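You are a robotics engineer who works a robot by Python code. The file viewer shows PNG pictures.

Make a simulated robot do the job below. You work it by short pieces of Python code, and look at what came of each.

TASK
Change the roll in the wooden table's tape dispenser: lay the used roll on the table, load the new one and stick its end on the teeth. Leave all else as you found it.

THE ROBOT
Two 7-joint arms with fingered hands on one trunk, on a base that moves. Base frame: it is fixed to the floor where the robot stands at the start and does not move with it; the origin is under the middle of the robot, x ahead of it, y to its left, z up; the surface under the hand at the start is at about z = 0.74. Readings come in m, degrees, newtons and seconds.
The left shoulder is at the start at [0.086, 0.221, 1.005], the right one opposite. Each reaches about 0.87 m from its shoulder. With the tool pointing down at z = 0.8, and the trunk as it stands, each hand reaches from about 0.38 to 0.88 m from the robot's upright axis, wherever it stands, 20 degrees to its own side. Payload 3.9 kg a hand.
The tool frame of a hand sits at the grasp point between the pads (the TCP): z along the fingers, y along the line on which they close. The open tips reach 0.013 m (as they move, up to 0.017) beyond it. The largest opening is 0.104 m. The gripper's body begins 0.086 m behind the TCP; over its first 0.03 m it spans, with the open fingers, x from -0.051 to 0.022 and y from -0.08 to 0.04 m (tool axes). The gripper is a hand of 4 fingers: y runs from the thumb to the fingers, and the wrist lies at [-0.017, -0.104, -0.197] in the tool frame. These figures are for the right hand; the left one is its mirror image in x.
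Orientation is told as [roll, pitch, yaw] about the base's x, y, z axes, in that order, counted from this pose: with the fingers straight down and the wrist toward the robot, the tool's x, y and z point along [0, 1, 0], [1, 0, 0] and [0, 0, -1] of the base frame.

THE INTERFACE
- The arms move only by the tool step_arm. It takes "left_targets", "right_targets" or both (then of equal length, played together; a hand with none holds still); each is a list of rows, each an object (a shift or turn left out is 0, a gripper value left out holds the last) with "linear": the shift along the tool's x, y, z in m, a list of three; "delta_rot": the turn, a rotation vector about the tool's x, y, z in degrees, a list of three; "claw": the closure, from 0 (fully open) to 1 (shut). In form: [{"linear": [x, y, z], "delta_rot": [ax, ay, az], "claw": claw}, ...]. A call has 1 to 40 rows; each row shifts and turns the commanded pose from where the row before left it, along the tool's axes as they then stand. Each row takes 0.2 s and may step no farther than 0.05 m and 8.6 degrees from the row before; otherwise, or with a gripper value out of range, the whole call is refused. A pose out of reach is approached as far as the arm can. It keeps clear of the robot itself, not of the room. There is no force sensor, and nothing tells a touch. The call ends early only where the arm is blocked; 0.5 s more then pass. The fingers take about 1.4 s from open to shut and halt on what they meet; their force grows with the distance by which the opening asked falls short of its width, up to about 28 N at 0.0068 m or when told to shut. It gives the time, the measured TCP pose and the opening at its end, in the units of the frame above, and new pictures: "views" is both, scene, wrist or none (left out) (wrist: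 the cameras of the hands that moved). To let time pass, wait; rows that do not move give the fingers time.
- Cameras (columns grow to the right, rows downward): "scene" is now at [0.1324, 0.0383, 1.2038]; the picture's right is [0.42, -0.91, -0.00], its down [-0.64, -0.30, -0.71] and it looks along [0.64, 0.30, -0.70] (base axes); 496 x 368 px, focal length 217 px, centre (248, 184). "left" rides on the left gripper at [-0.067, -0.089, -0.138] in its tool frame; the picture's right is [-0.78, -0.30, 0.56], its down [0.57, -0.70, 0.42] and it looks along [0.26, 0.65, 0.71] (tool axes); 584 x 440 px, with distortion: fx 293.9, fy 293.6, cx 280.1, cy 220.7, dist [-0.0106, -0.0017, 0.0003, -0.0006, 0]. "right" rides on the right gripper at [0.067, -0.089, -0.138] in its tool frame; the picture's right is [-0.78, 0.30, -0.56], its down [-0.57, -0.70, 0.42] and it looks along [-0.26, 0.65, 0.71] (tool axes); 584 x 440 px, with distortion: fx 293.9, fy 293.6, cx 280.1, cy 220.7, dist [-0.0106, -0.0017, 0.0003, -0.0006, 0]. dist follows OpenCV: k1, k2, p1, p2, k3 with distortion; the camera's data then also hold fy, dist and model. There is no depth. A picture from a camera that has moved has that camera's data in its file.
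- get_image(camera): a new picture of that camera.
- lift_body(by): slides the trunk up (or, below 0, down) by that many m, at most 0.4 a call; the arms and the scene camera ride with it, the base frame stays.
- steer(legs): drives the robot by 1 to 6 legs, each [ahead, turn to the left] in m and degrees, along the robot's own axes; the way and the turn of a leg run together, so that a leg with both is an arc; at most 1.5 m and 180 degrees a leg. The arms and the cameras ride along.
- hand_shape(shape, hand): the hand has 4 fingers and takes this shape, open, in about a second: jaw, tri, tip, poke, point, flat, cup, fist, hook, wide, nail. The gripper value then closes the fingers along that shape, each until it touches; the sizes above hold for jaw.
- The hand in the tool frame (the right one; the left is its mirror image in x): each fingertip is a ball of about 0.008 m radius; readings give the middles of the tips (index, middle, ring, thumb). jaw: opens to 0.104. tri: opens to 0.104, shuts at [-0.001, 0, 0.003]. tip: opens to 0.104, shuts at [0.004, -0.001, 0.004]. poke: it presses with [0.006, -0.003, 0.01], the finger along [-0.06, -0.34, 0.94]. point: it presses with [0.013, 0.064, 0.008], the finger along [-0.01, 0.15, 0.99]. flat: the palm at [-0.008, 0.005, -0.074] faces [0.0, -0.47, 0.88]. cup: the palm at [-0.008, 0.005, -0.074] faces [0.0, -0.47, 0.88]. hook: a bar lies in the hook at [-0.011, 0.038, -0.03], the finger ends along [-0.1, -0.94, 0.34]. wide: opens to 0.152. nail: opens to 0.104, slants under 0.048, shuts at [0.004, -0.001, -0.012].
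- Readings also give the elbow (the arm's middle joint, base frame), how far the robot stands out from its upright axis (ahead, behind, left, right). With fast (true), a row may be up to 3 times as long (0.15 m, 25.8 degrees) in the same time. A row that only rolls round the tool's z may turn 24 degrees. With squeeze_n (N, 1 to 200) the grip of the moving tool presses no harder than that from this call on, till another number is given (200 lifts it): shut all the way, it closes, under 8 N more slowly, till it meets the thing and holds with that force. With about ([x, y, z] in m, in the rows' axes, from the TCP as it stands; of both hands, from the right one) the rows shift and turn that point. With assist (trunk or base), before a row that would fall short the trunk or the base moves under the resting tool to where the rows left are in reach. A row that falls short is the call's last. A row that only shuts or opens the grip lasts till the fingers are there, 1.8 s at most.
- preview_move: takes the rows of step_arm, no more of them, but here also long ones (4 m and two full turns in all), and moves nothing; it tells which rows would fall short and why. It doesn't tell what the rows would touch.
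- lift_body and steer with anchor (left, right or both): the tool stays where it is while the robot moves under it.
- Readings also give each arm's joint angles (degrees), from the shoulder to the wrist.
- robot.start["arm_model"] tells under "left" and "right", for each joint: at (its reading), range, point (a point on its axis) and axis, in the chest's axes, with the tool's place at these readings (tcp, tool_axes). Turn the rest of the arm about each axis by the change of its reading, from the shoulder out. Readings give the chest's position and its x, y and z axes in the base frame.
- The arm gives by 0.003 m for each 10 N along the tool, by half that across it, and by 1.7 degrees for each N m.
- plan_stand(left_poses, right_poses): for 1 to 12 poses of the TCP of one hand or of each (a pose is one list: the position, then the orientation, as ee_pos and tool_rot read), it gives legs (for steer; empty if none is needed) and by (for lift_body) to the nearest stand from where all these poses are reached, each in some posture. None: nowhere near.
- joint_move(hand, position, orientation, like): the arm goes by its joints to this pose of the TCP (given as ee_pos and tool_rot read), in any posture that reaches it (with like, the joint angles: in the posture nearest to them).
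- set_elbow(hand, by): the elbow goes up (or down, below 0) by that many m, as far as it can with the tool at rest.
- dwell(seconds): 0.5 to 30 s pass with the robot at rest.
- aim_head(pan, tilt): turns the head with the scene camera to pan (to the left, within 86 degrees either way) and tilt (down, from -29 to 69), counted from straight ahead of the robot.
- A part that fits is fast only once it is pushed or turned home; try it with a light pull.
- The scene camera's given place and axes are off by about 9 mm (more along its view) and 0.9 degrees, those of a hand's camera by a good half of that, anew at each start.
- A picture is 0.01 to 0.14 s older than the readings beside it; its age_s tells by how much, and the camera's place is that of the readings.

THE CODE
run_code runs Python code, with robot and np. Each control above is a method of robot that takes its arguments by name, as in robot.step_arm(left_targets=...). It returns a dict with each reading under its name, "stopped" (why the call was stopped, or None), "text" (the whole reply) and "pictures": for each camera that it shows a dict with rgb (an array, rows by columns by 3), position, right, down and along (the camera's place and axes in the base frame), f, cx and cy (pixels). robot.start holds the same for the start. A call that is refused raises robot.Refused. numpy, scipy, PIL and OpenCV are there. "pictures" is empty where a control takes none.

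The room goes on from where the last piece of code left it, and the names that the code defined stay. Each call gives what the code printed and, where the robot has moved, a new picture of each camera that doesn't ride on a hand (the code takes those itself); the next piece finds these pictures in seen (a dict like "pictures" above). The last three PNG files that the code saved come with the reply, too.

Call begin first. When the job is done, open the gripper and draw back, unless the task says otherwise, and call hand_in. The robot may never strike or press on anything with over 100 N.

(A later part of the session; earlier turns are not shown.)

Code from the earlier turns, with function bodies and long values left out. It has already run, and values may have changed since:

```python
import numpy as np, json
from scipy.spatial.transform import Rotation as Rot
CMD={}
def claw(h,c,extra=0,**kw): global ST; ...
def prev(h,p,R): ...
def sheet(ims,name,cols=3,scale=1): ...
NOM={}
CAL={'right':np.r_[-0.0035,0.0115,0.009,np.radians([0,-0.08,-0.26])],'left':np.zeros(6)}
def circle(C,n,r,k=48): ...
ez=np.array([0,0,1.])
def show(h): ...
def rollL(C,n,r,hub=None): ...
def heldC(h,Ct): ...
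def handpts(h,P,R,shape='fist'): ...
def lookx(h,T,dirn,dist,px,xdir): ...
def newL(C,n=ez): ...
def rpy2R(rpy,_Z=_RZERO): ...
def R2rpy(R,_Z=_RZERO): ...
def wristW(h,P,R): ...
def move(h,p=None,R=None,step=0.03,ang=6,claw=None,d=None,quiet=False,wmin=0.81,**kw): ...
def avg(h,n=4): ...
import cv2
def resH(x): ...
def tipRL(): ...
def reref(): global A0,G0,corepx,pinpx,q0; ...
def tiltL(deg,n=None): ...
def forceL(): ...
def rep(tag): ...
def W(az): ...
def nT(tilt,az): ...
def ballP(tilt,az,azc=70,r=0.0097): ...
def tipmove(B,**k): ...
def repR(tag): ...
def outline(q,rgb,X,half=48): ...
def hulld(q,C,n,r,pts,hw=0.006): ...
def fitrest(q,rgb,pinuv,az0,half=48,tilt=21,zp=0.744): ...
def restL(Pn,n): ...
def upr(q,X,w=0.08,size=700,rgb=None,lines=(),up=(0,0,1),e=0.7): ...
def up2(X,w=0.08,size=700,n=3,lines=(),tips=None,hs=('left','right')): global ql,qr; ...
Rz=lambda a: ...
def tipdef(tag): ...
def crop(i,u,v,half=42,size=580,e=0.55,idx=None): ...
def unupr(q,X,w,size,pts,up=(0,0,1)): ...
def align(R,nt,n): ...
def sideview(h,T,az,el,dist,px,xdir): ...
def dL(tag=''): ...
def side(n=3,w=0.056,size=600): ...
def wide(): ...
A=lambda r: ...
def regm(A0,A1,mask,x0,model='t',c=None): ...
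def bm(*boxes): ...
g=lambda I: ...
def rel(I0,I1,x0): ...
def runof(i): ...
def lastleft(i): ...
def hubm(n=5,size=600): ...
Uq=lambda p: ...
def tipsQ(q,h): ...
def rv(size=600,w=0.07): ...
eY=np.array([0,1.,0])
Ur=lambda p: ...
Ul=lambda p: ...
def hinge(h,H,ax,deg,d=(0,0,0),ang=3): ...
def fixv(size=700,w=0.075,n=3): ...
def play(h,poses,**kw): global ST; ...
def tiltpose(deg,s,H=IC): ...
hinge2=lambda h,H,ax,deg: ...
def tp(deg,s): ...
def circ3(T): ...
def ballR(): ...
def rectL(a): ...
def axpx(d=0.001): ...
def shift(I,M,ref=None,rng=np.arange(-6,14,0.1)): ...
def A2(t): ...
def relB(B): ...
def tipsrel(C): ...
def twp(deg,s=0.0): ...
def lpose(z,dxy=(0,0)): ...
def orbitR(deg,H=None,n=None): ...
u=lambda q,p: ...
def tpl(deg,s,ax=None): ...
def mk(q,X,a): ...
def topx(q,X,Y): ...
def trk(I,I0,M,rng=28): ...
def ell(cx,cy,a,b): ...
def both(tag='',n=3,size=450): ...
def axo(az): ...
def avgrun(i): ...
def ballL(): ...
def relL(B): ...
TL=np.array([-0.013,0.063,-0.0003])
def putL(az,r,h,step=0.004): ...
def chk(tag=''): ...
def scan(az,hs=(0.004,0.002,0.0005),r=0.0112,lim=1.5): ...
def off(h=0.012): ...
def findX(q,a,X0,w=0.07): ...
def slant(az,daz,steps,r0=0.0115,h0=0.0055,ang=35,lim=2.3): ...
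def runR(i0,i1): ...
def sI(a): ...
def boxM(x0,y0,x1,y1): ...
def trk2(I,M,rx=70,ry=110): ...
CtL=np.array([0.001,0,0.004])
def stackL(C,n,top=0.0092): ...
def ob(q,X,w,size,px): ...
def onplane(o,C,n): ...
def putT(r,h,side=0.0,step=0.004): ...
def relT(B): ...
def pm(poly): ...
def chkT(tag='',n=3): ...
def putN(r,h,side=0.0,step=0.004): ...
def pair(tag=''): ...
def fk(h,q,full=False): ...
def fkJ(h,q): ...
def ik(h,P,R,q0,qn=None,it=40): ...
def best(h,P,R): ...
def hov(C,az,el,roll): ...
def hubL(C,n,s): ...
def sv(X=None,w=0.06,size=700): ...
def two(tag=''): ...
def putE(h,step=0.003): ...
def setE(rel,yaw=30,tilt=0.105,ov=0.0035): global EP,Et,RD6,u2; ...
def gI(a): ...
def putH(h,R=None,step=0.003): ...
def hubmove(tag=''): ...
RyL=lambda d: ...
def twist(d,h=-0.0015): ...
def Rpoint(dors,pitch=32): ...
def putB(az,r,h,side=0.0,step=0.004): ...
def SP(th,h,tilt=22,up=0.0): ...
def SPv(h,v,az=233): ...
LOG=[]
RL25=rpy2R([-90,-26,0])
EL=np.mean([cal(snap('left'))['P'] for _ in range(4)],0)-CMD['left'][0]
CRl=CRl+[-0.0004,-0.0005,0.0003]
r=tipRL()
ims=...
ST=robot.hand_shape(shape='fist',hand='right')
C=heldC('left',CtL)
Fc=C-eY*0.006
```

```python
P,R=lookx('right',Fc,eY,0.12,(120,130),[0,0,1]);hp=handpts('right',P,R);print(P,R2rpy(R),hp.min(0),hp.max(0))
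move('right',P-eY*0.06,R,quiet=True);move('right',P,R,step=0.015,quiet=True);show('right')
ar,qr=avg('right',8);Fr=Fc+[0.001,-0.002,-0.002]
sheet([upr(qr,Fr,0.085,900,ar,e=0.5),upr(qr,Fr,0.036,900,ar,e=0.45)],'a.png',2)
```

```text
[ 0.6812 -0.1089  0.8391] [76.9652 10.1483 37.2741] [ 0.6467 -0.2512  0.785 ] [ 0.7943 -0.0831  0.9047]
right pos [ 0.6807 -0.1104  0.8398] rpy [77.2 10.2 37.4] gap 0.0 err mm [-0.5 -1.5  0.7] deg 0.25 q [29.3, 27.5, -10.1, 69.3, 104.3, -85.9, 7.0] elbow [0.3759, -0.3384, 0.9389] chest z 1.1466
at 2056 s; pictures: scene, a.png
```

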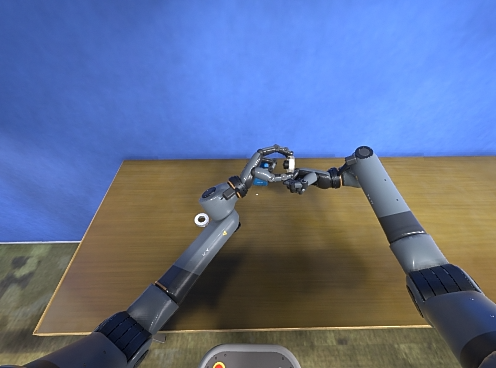

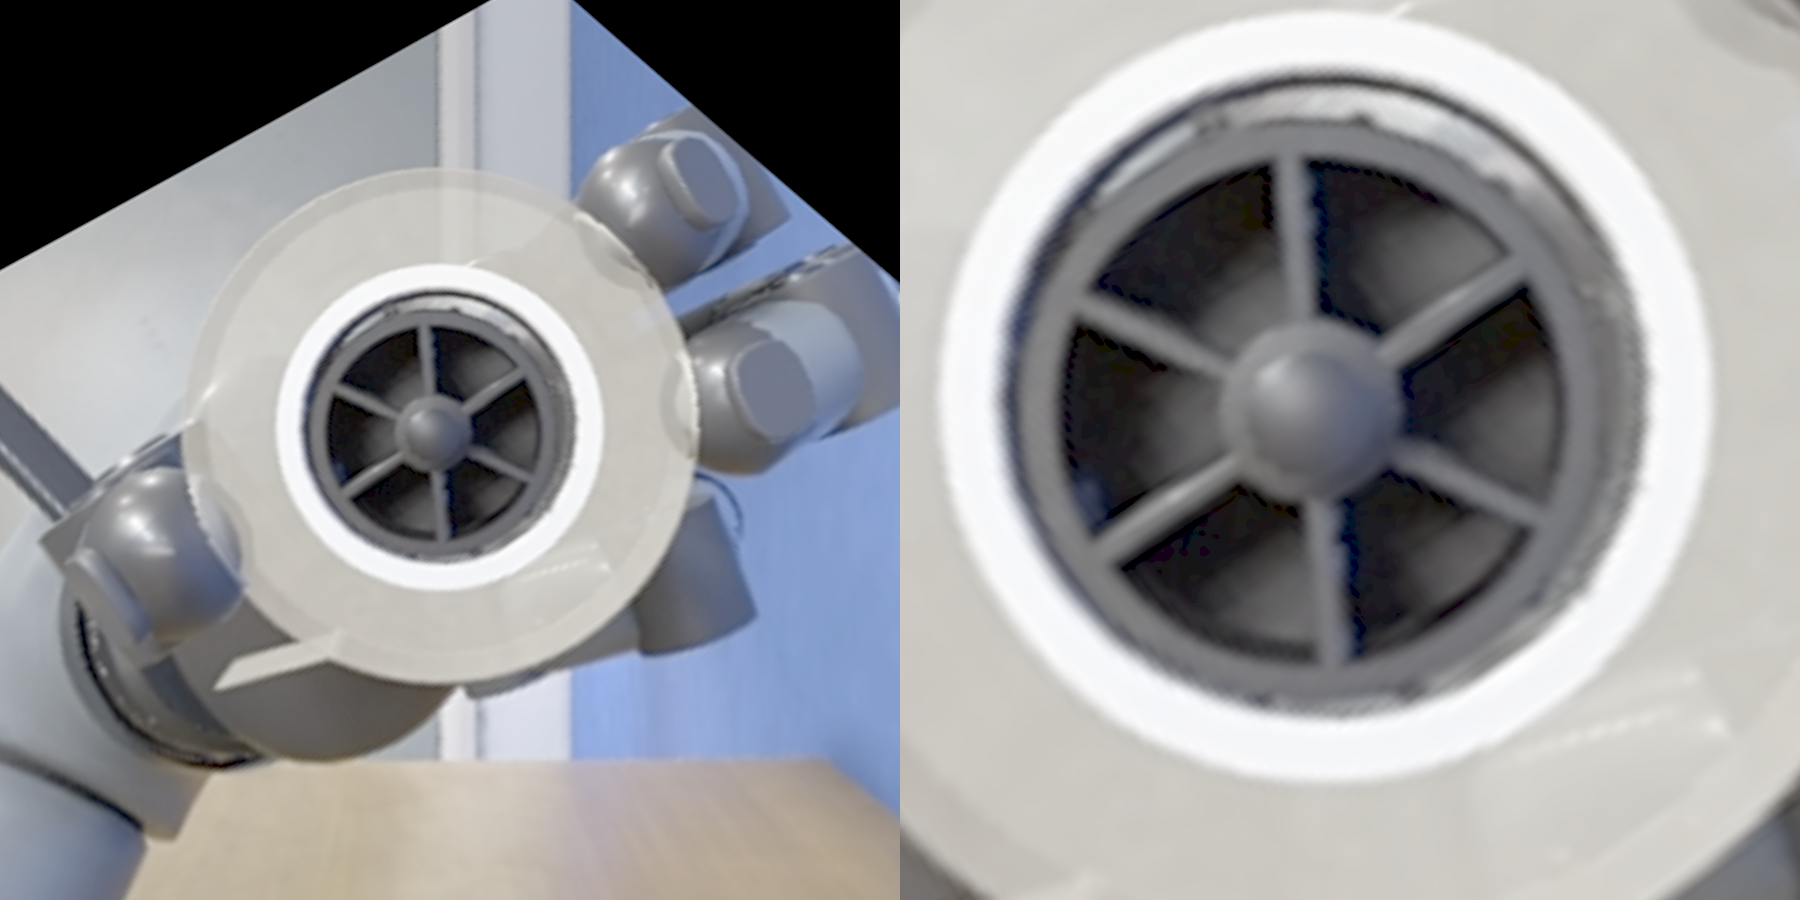

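```python
move('right',d=[0,-0.10,0.03],quiet=True)
move('left',[0.685,-0.063,0.915],[-67,-25,-6],step=0.015,ang=4,quiet=True);show('left')
move('left',[0.67,-0.06,0.89],[-45,-15,-15],step=0.015,ang=4,quiet=True);show('left')
move('left',[0.66,0.0,0.86],[-15,-5,-25],step=0.015,ang=4,quiet=True);show('left')
RS=rpy2R([0,0,-40]);UC=np.array([0.6425,0.157,0.7478])
move('left',UC+ez*0.06-RS@CtL,RS,step=0.02,ang=4,quiet=True);show('left')
PRs=np.array([UC[0]+0.0865,UC[1]-0.082,0.80]);RRs=rpy2R([-19.7,-46.3,53.4])
print(ik('right',PRs+[0,-0.05,0.08],RRs,[30,20,-50,80,0,-30,30])[:2],best('right',PRs,RRs)[:2])
prev('right',PRs+[0,-0.08,0.08],RRs);
```

```text
left pos [ 0.6856 -0.0634  0.9141] rpy [-66.8 -24.6  -6. ] gap 0.0394 err mm [ 0.6 -0.4 -0.9] deg 0.45 q [17.6, 30.4, -40.8, 93.5, -50.1, 11.7, 140.7] elbow [0.3137, 0.3469, 0.9074] chest z 1.1466 
left pos [ 0.6714 -0.0585  0.8897] rpy [-44.9 -14.8 -15.2] gap 0.0396 err mm [ 1.4  1.5 -0.3] deg 0.28 q [58.4, 56.9, -86.3, 104.8, -29.8, -10.8, 151.8] elbow [0.4239, 0.4101, 1.0845] chest z 1.1471 
left pos [0.66   0.0003 0.86  ] rpy [-14.9  -4.7 -24.9] gap 0.0401 err mm [0.  0.3 0. ] deg 0.33 q [104.6, 54.0, -131.7, 114.2, -0.3, -18.2, 137.2] elbow [0.4628, 0.3504, 1.2611] chest z 1.1471 
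left pos [0.6416 0.1574 0.8111] rpy [ -0.1   0.1 -39.8] gap 0.04 err mm [-0.3  1.2 -0.7] deg 0.25 q [102.7, 69.7, -142.0, 113.8, -14.2, -7.0, 116.5] elbow [0.4112, 0.4184, 1.255] chest z 1.1471 
(array([ 17.3555,  30.6   , -45.5989, 100.2384, -35.4764, -12.1931,
        56.0508]), np.float64(2.524086363933274e-13)) (np.float64(50.479691118131896), array([ 27.8986,  29.0865, -56.2783,  80.4401, -92.4687, -14.8486,
       121.5203]))
every row is in reach
right fingertips at the last pose, as now bent (base frame): [[0.685, -0.021, 0.911], [0.695, -0.037, 0.914], [0.702, -0.055, 0.92], [0.71, 0.013, 0.9]]
at 2066 s; pictures: scene
```

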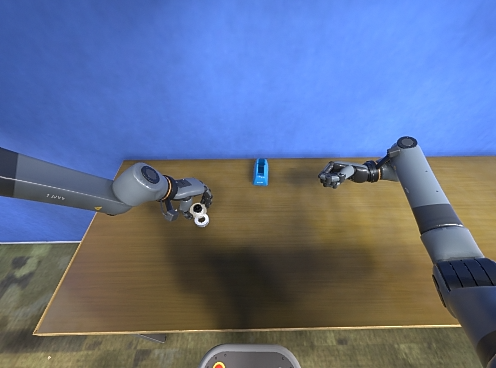

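```python
ST=robot.set_elbow(hand='left',by=-0.22);show('left')
move('right',[0.70,-0.12,0.90],[30,-20,45],quiet=True);show('right')
move('right',PRs+[0,-0.05,0.06],RRs,quiet=True);show('right')
move('right',PRs,RRs,step=0.02,quiet=True);show('right')
move('left',UC+ez*0.026-RS@CtL,RS,step=0.01,quiet=True);show('left')
C=heldC('left',CtL)
sheet(up2((C+UC)/2,0.09,800,n=4,lines=newL(C,ez)+rollL(UC,ez,0.0223)),'a.png',2)
```

```text
left pos [0.6418 0.1564 0.8113] rpy [ -0.2   0.1 -39.8] gap 0.0396 err mm [-0.1  0.2 -0.5] deg 0.3 q [34.5, 73.0, -58.9, 124.7, 48.5, -42.4, 28.5] elbow [0.3282, 0.4766, 1.0828] chest z 1.1478 
right pos [ 0.6988 -0.1196  0.9016] rpy [ 29.8 -20.2  45. ] gap 0.0 err mm [-1.2  0.4  1.6] deg 0.28 q [21.0, 34.6, -8.1, 102.2, 87.4, -70.0, -16.3] elbow [0.3339, -0.373, 0.9372] chest z 1.1476 
right pos [0.7297 0.025  0.8594] rpy [-19.2 -46.3  52.9] gap 0.0 err mm [ 0.7  0.  -0.6] deg 0.37 q [4.2, 8.8, -30.8, 107.0, 18.9, -20.8, -21.6] elbow [0.2501, -0.253, 0.8587] chest z 1.1482 
right pos [0.7294 0.0725 0.8001] rpy [-19.6 -46.6  53.4] gap 0.0 err mm [ 0.4 -2.5  0.1] deg 0.32 q [4.6, 1.4, -33.8, 93.6, 15.7, -11.2, -25.3] elbow [0.2459, -0.2125, 0.8576] chest z 1.1482 
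left pos [0.6435 0.1551 0.7773] rpy [  0.    0.1 -39.9] gap 0.0398 err mm [ 1.6 -1.1 -0.5] deg 0.14 q [32.5, 69.4, -60.7, 120.6, 44.5, -40.3, 28.3] elbow [0.3304, 0.4725, 1.0612] chest z 1.1482
at 2075 s; pictures: scene, a.png
```

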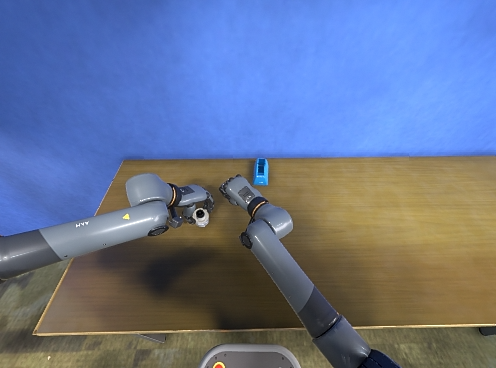

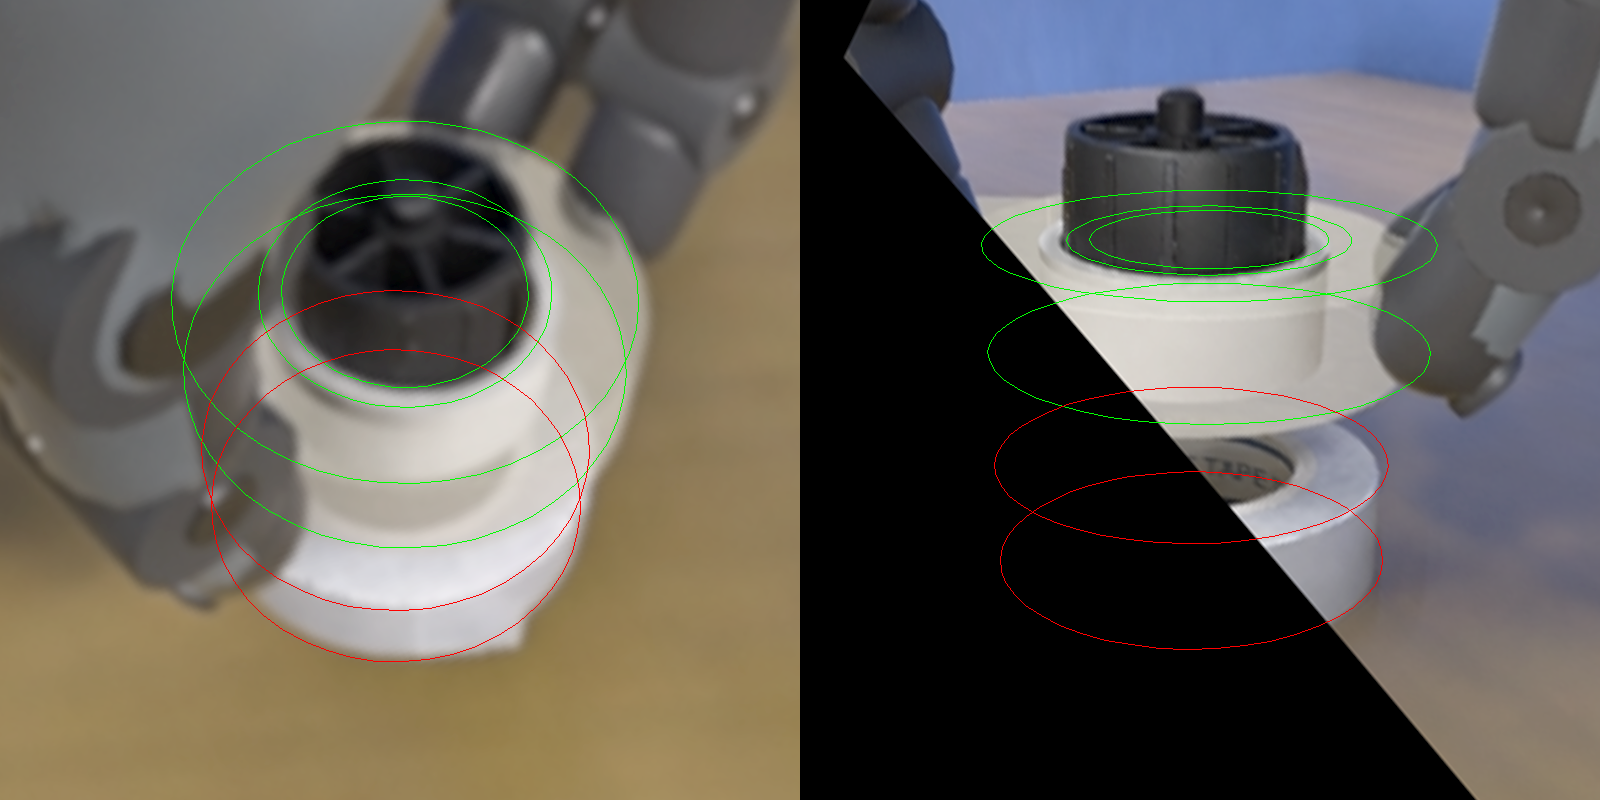

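```python
move('right',d=W(145)*0.012+W(235)*0.015,quiet=True)
ims=[]
for h in(0.018,0.0142):
    move('left',UC+ez*h-RS@CtL+W(55)*0.0005,RS,step=0.004,quiet=True);a,qr=avg('right',3);ims.append(upr(qr,UC+ez*0.012,0.08,700,a))
claw('left',0.53);claw('left',0.46);claw('left',0.36)
move('left',d=ez*0.035,step=0.01,quiet=True)
NC=UC+ez*0.0125
ims+=up2(NC,0.08,700,lines=newL(NC,ez)+rollL(UC,ez,0.0223));sheet(ims,'a.png',2)
```

```text
left gap 0.0489 tips [[-0.0107, 0.0318, 0.0034], [0.0113, 0.0325, 0.0035], [0.0297, -0.0069, -0.0571], [-0.0003, -0.034, 0.0026]] None
left gap 0.0548 tips [[-0.0103, 0.0354, 0.0031], [0.011, 0.0357, 0.0041], [0.0302, -0.0073, -0.054], [0.0012, -0.0367, 0.0029]] None
left gap 0.0655 tips [[-0.0103, 0.0409, 0.0043], [0.0107, 0.0415, 0.0045], [0.0302, -0.0073, -0.054], [0.0, -0.0414, 0.0035]] None
at 2082 s; pictures: scene, a.png
```

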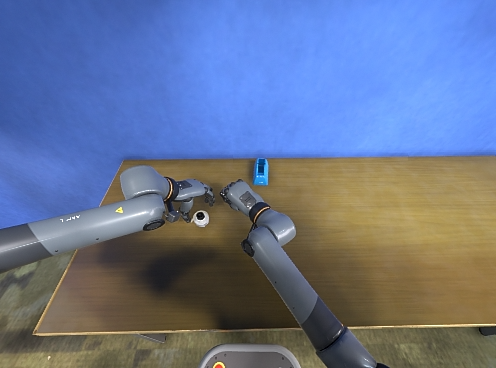

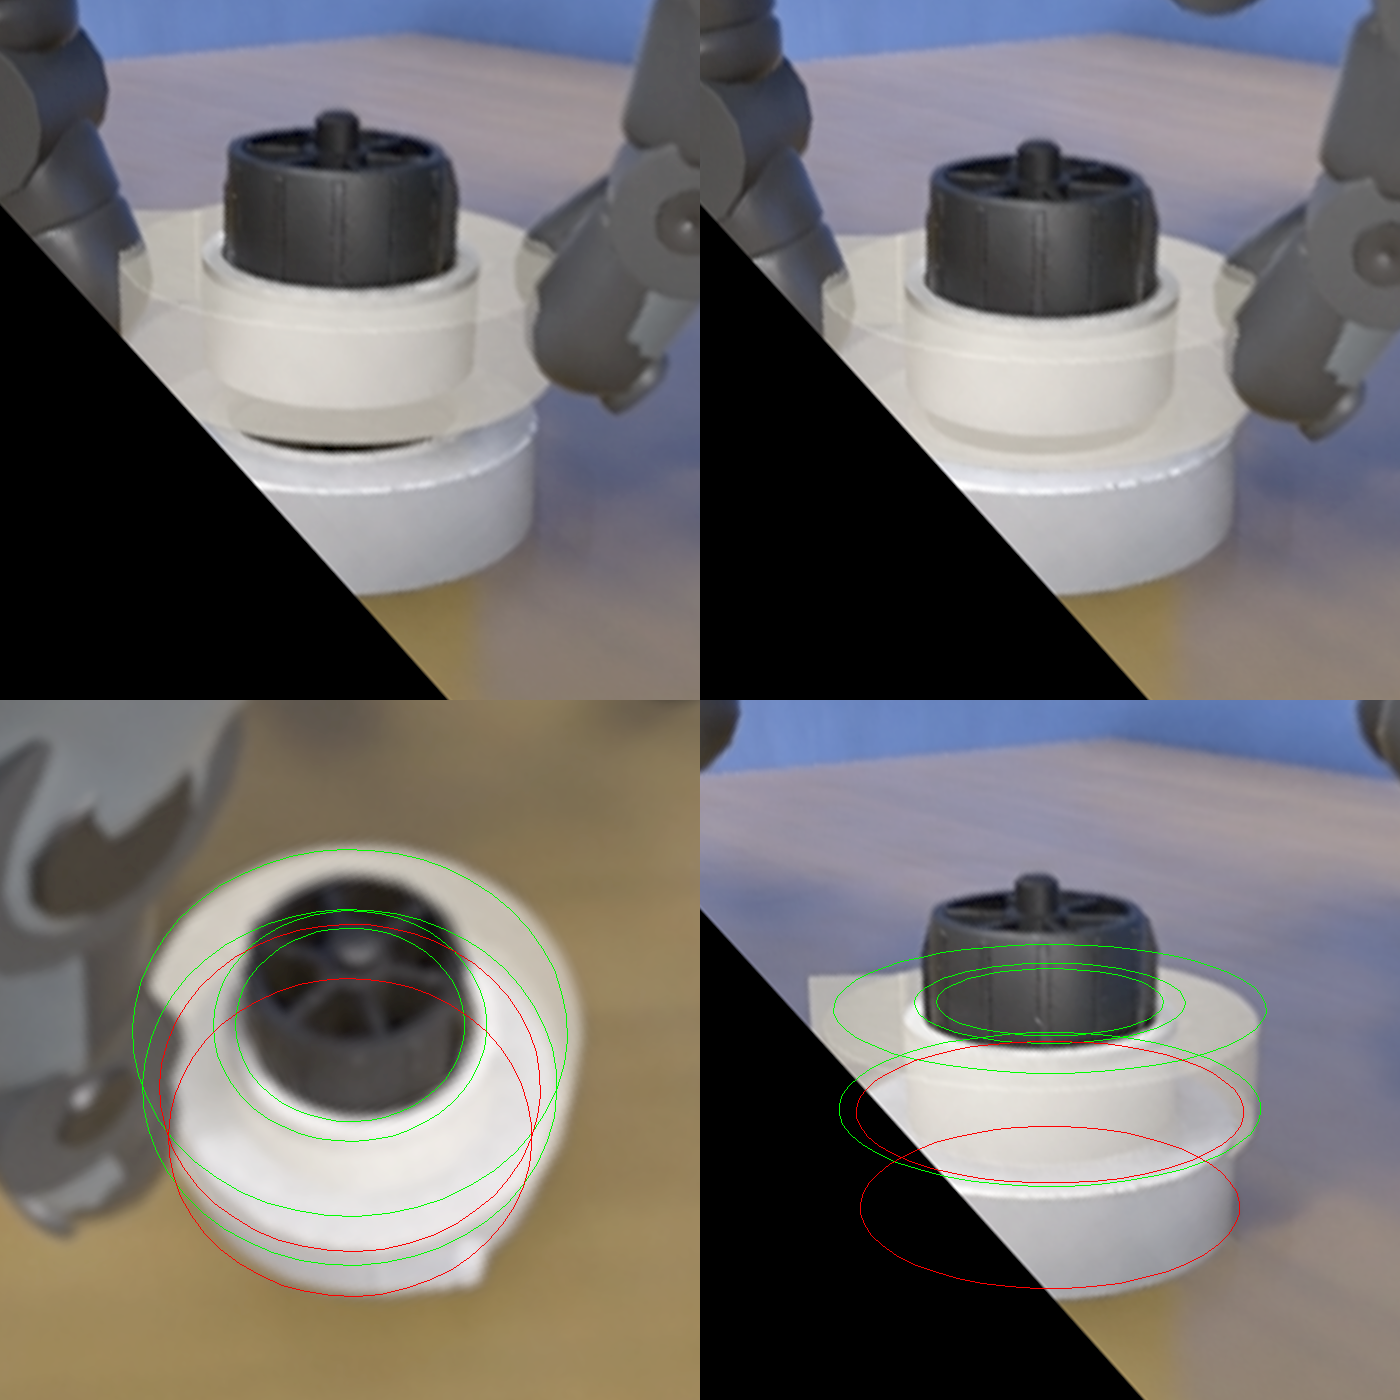

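```python
move('left',d=ez*0.04,quiet=True)
ST=robot.hand_shape(shape='point',hand='left')
nU=ez.copy();AZR=146;uR=W(AZR);uS=W(AZR+90);HTp=np.array([UC[0],UC[1],0.7786])+W(135)*0.0012+W(-93)*0.0008
RPT=rpy2R([0,31,-34]);EB=np.zeros(3)
putN(0.010,0.04,step=0.02);putN(0.010,0.008,step=0.01);show('left')
EB0=np.mean([ballL() for _ in range(6)],0)-(CMD['left'][0]+CMD['left'][1]@TL);print('EB0',EB0)
a,QS=avg('right',5);XS=HTp-ez*0.004;b,ql=avg('left',3)
L=[(circle(HTp,nU,0.0114),'orange'),([HTp+uR*0.0114,HTp+uR*0.0114+nU*0.02],'red'),([HTp,HTp+uR*0.022],'red')]
sheet([upr(QS,XS,0.06,900,a,L,e=0.55),upr(ql,XS,0.06,900,b,L,e=0.55)],'a.png',2)
```

```text
left pos [0.5935 0.2057 0.8285] rpy [ -0.1  30.8 -34.3] gap 0.0002 err mm [ 0.9 -0.1  1.1] deg 0.33 q [50.0, 71.7, -62.9, 122.2, 73.2, -75.0, 27.3] elbow [0.3719, 0.4625, 1.1113] chest z 1.1431 
EB0 [ 0.0001 -0.0001  0.0008]
at 2087 s; pictures: scene, a.png
```

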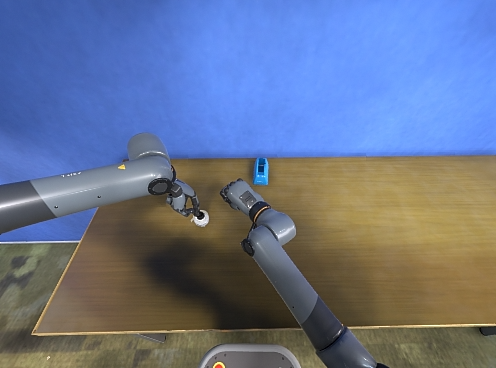

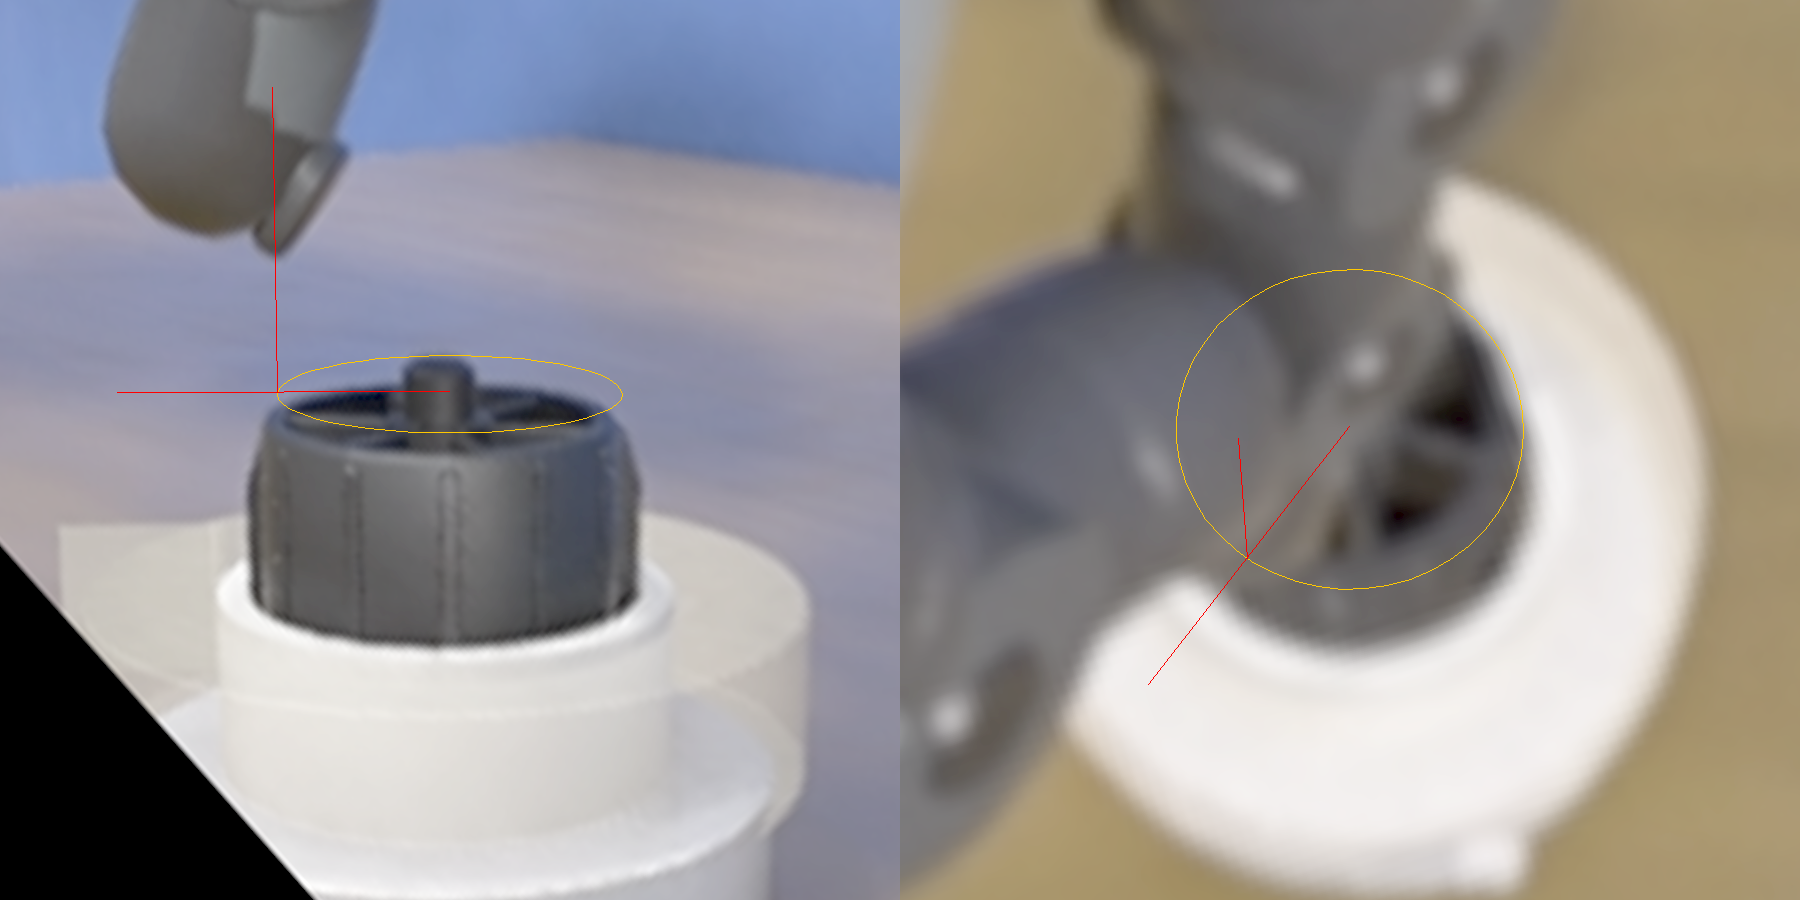

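```python
IS0=sI(a)
def pm9(poly): 
    m=np.zeros((900,900),np.uint8);cv2.fillPoly(m,[np.array(poly).astype(np.int32)],1);return m.astype(bool)
MSh=pm9([(385,340),(500,340),(620,390),(660,440),(640,490),(400,490)])
MSr=pm9([(650,560),(700,540),(830,580),(830,700),(770,820),(650,820)])
def chkT(tag='',n=3):
    a,_=avg('right',n);I=sI(a);LOG.append(upr(QS,XS,0.06,900,a,e=0.55)[150:850,150:850])
    h,c1=trk2(I,MSh);r,c2=trk2(I,MSr);B=np.mean([ballL() for _ in range(2)],0);Bc=CMD['left'][0]+CMD['left'][1]@TL;F=(B-Bc-EB0)@nU/0.00042
    print(tag,'cmd',relT(Bc),'ball',relT(B),'F~%.0f'%F,'| hub rel roll',np.round(h-r,2),'(%.2f)'%c1,'roll',np.round(r,2),'(%.2f)'%c2)
    return (h-r)[1]/0.96,F,r
LOG=[]
for h in(0.0,-0.002,-0.004,-0.006,-0.008,-0.010):
    putN(0.009,h);s,F,r=chkT('h %.1f'%(h*1000))
    if F>16 or abs(r[0])>1.5 or s>4: break
sheet(LOG,'a.png',3,0.85)
```

```text
h 0.0 cmd [12.7 -0.   8.6] ball [12.1 -0.3  9. ] F~-1 | hub rel roll [0. 0.] (1.00) roll [0.07 0.  ] (0.99)
h -2.0 cmd [12.7 -0.   6.6] ball [11.9 -0.3  6.6] F~-2 | hub rel roll [0.07 0.  ] (0.99) roll [-0.07  0.  ] (1.00)
h -4.0 cmd [12.7 -0.   4.6] ball [12.3 -0.3  4.9] F~-1 | hub rel roll [0.   0.07] (0.99) roll [0. 0.] (1.00)
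h -6.0 cmd [12.7 -0.   2.6] ball [11.9  0.1  3.9] F~1 | hub rel roll [-0.27  0.87] (0.97) roll [-0.07  0.  ] (0.99)
h -8.0 cmd [12.7 -0.   0.6] ball [11.  -0.5  3. ] F~4 | hub rel roll [-0.33  1.33] (0.95) roll [0.47 0.2 ] (0.99)
h -10.0 cmd [12.7 -0.  -1.4] ball [ 9.6 -1.   4.3] F~12 | hub rel roll [-0.33  1.4 ] (0.95) roll [0.8 0.4] (0.99)
at 2091 s; pictures: scene, a.png
```

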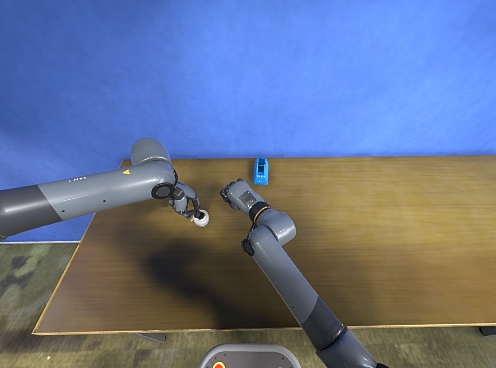

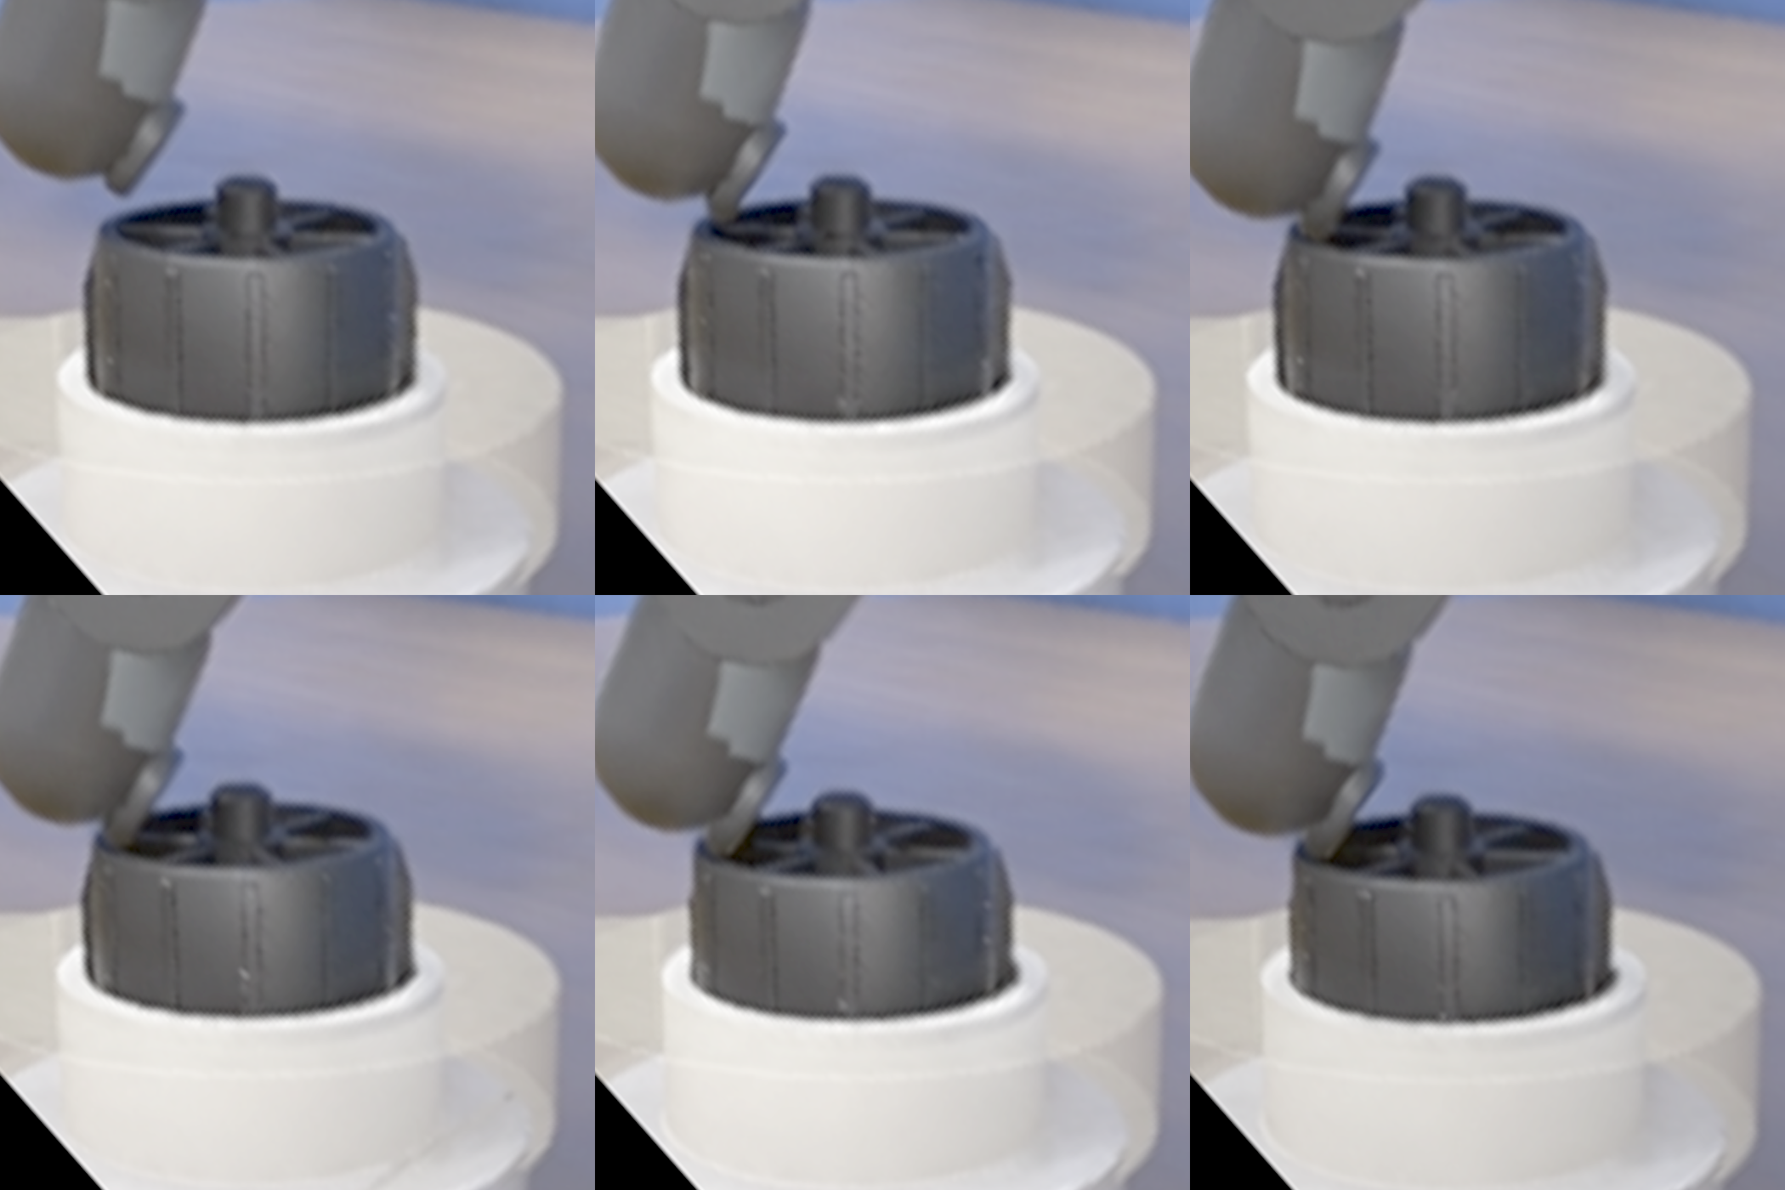

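```python
LOG=[]
putN(0.009,-0.0072);chkT('eased')
for side in(-0.0015,-0.003):
    putN(0.0095,-0.0072,side,step=0.001);s,F,r=chkT('side %.1f'%(side*1000))
sheet(LOG,'a.png',3,0.85)
```

```text
eased cmd [12.7 -0.   1.4] ball [11.6 -0.6  3.8] F~4 | hub rel roll [-0.33  1.27] (0.96) roll [0.73 0.13] (0.99)
side -1.5 cmd [13.2 -1.5  1.4] ball [10.5 -2.2  5.5] F~8 | hub rel roll [-0.33  1.33] (0.94) roll [0.8  0.13] (0.99)
side -3.0 cmd [13.2 -3.   1.4] ball [10.9 -3.2  3.7] F~3 | hub rel roll [-0.27  1.4 ] (0.96) roll [ 0.4  -0.13] (0.99)
at 2093 s; pictures: scene, a.png
```

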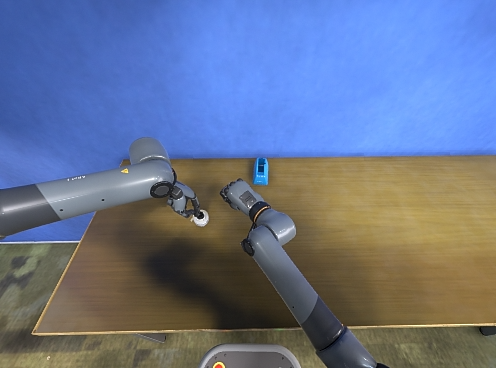

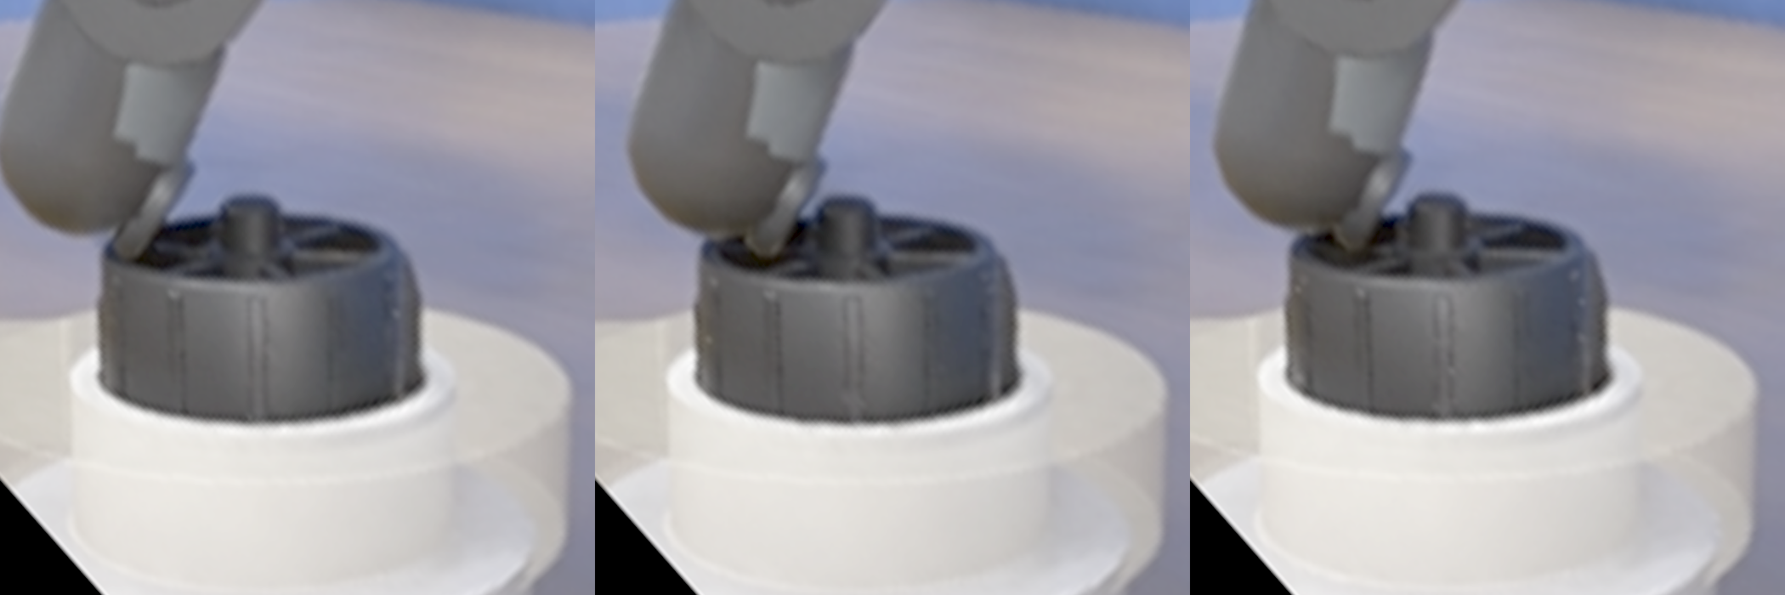

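```python
putN(0.0095,0.01,-0.002,step=0.005);move('left',d=[-0.01,0.01,0.05],quiet=True)
NC=UC+ez*0.0125
P,R=CMD['right'];cam=P+R@(NOM['right'][0]+CAL['right'][:3]);dn=np.array(QS['down']);Q=Rot.from_rotvec(-dn*np.radians(6)).as_matrix()
P2=cam+Q@(P-cam)+ez*0.003;print(handpts('right',P2,Q@R).min(0))
move('right',P2,Q@R,quiet=True)
a1,q1=avg('right',6)
orbitR(50,H=NC)
a2,q2=avg('right',6)
for q in(q1,q2): print(np.degrees(np.arctan2(*(q['position']-NC)[[1,0]])))
sheet([upr(q1,NC,0.06,900,a1,e=0.7),upr(q2,NC,0.06,900,a2,e=0.7)],'a.png',2)
```

```text
[ 0.5866 -0.0352  0.7563]
right pos [0.7451 0.1544 0.7917] rpy [-16.8 -42.3 104.9] gap 0.0 err mm [ 2.3 -1.4  1.3] deg 0.38 q [70.6, 7.0, -123.8, 30.4, 47.4, 61.9, 34.8] elbow [0.4776, -0.1806, 1.0306] chest z 1.1473 
-125.09841517512149
-74.8360533905407
at 2098 s; pictures: scene, a.png
```

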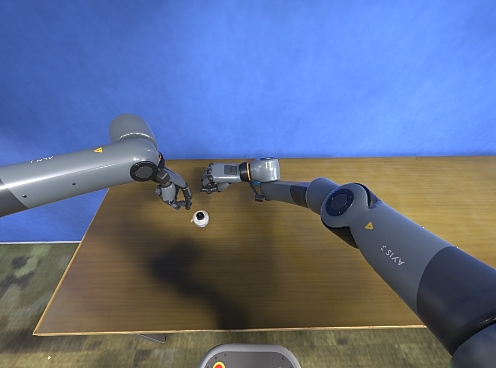

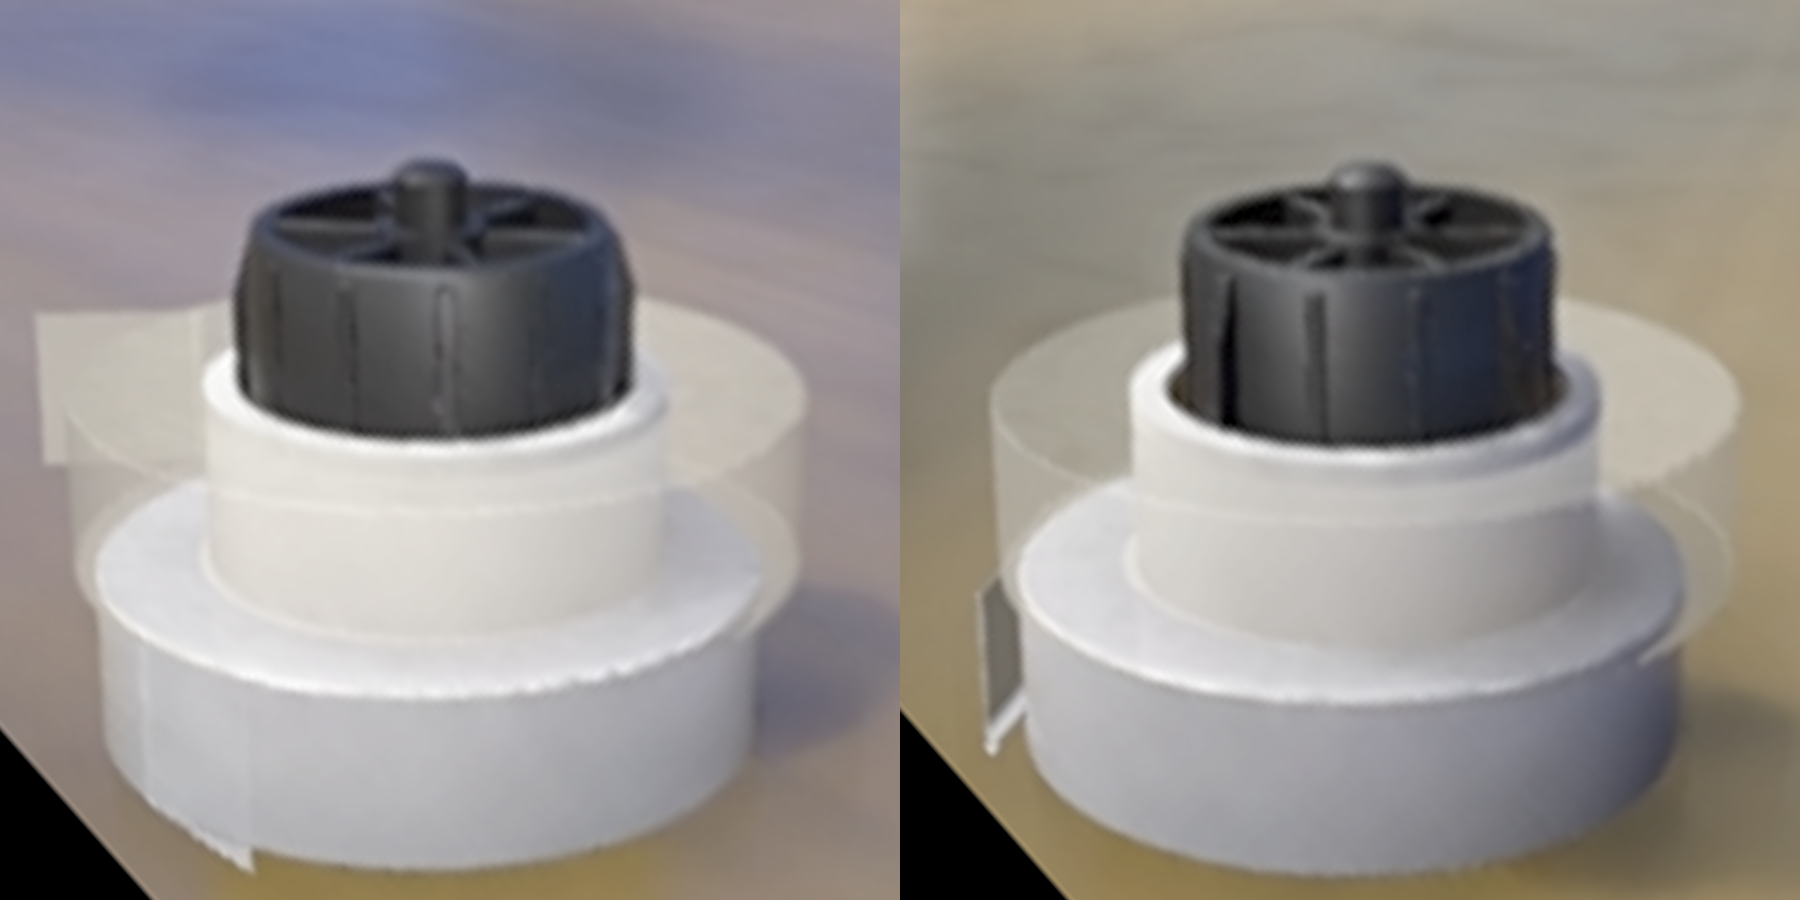

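```python
QN=q2;XN=NC.copy()
def nI(a): return cv2.cvtColor(upr(QN,XN,0.06,900,a,e=0.7),cv2.COLOR_RGB2GRAY).astype(np.float32)
IN0=nI(a2)
MNh=pm9([(260,150),(660,150),(660,290),(260,290)]);MNu=pm9([(60,720),(160,720),(300,830),(600,830),(740,720),(800,720),(800,800),(600,895),(300,895),(60,800)])
def chkN(tag=''):
    a,_=avg('right',3);I=nI(a);LOG.append(upr(QN,XN,0.07,600,a,e=0.7))
    h,c1=trk(I,IN0,MNh,100);u,c2=trk(I,IN0,MNu,60)
    print(tag,'hub',np.round(h/15,2),'(%.2f)'%c1,'used',np.round(u/15,2),'(%.2f)'%c2);return h/15,u/15
NC=np.array([UC[0],UC[1],0.7605])+W(55)*0.002
def putS(r,z=0.0,step=0.004): move('left',NC+W(55)*r+ez*z-RPT@TL,RPT,step=step,quiet=True)
putS(0.042,0.05,0.02);putS(0.042,0.001,0.01);show('left')
LOG=[];chkN('start')
for r in np.arange(0.036,0.027,-0.0006):
    putS(r,0.001);h,u=chkN('r %.1f'%(r*1000))
    if h[0]<-0.55: break
sheet([LOG[0],LOG[-1]],'a.png',2)
```

```text
left pos [0.6309 0.2338 0.7928] rpy [  0.1  31.1 -33.8] gap 0.0961 err mm [ 0.8 -0.3 -0.9] deg 0.2 q [48.2, 67.0, -63.5, 110.4, 71.6, -72.6, 19.8] elbow [0.3787, 0.4528, 1.0915] chest z 1.1481 
start hub [-0.47 -0.47] (0.99) used [-0.4  -0.47] (0.99)
r 36.0 hub [-0.6  -0.73] (0.99) used [-0.53 -0.6 ] (0.99)
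at 2102 s; pictures: scene, a.png
```

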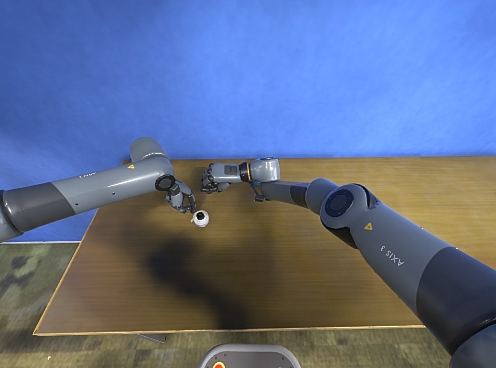

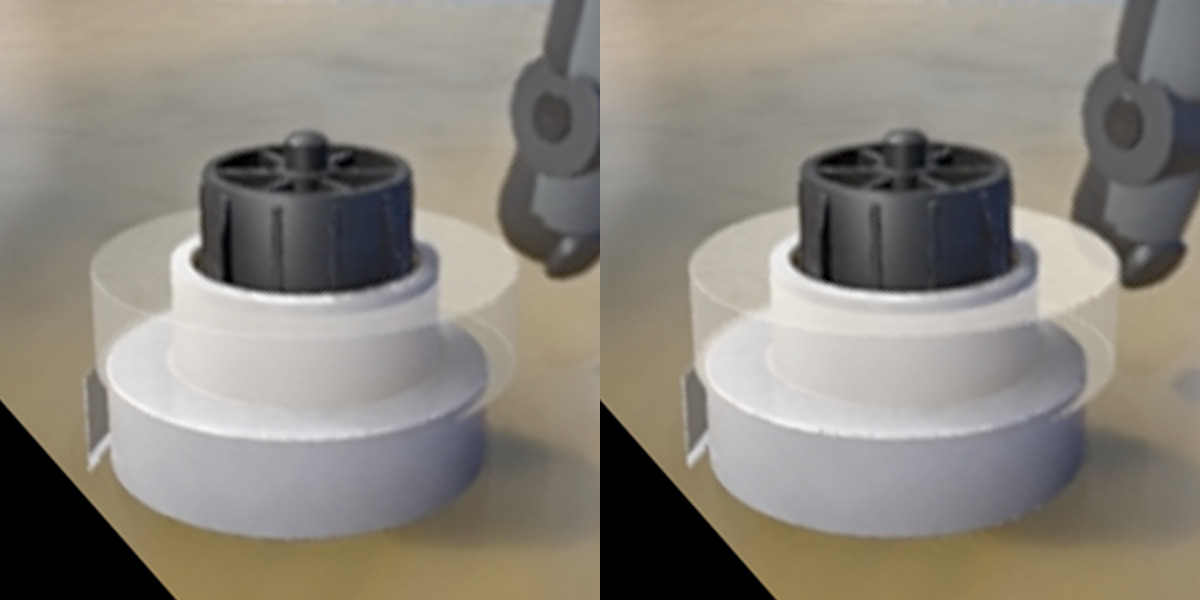

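```python
LOG=[]
for r in np.arange(0.035,0.026,-0.0006):
    putS(r,-0.002);h,u=chkN('r %.1f'%(r*1000))
    if (h-u)[0]<-0.65 or u[0]<-1.6: break
putS(0.042,-0.002);chkN('off')
sheet([LOG[0],LOG[-2],LOG[-1]],'a.png',3)
```

```text
r 35.0 hub [-0.6  -0.73] (0.99) used [-0.6  -0.67] (0.99)
r 34.4 hub [-0.67 -0.73] (0.99) used [-0.6  -0.67] (0.99)
r 33.8 hub [-0.67 -0.73] (0.99) used [-0.6  -0.67] (0.99)
r 33.2 hub [-0.67 -0.73] (0.99) used [-0.6  -0.67] (0.99)
r 32.6 hub [-0.67 -0.73] (0.99) used [-0.6  -0.67] (0.99)
r 32.0 hub [-0.67 -0.73] (0.99) used [-0.6  -0.67] (0.99)
r 31.4 hub [-0.67 -0.73] (0.99) used [-0.6  -0.67] (0.99)
r 30.8 hub [-0.67 -0.73] (0.99) used [-0.6  -0.67] (0.99)
r 30.2 hub [-0.67 -0.73] (0.99) used [-0.6  -0.67] (0.99)
r 29.6 hub [-0.47 -0.67] (0.99) used [-0.6  -0.67] (0.99)
r 29.0 hub [-1.33 -0.73] (0.99) used [-0.6  -0.67] (0.99)
off hub [-1.53 -0.6 ] (0.99) used [-0.67 -0.73] (0.99)
at 2108 s; pictures: scene, a.png
```

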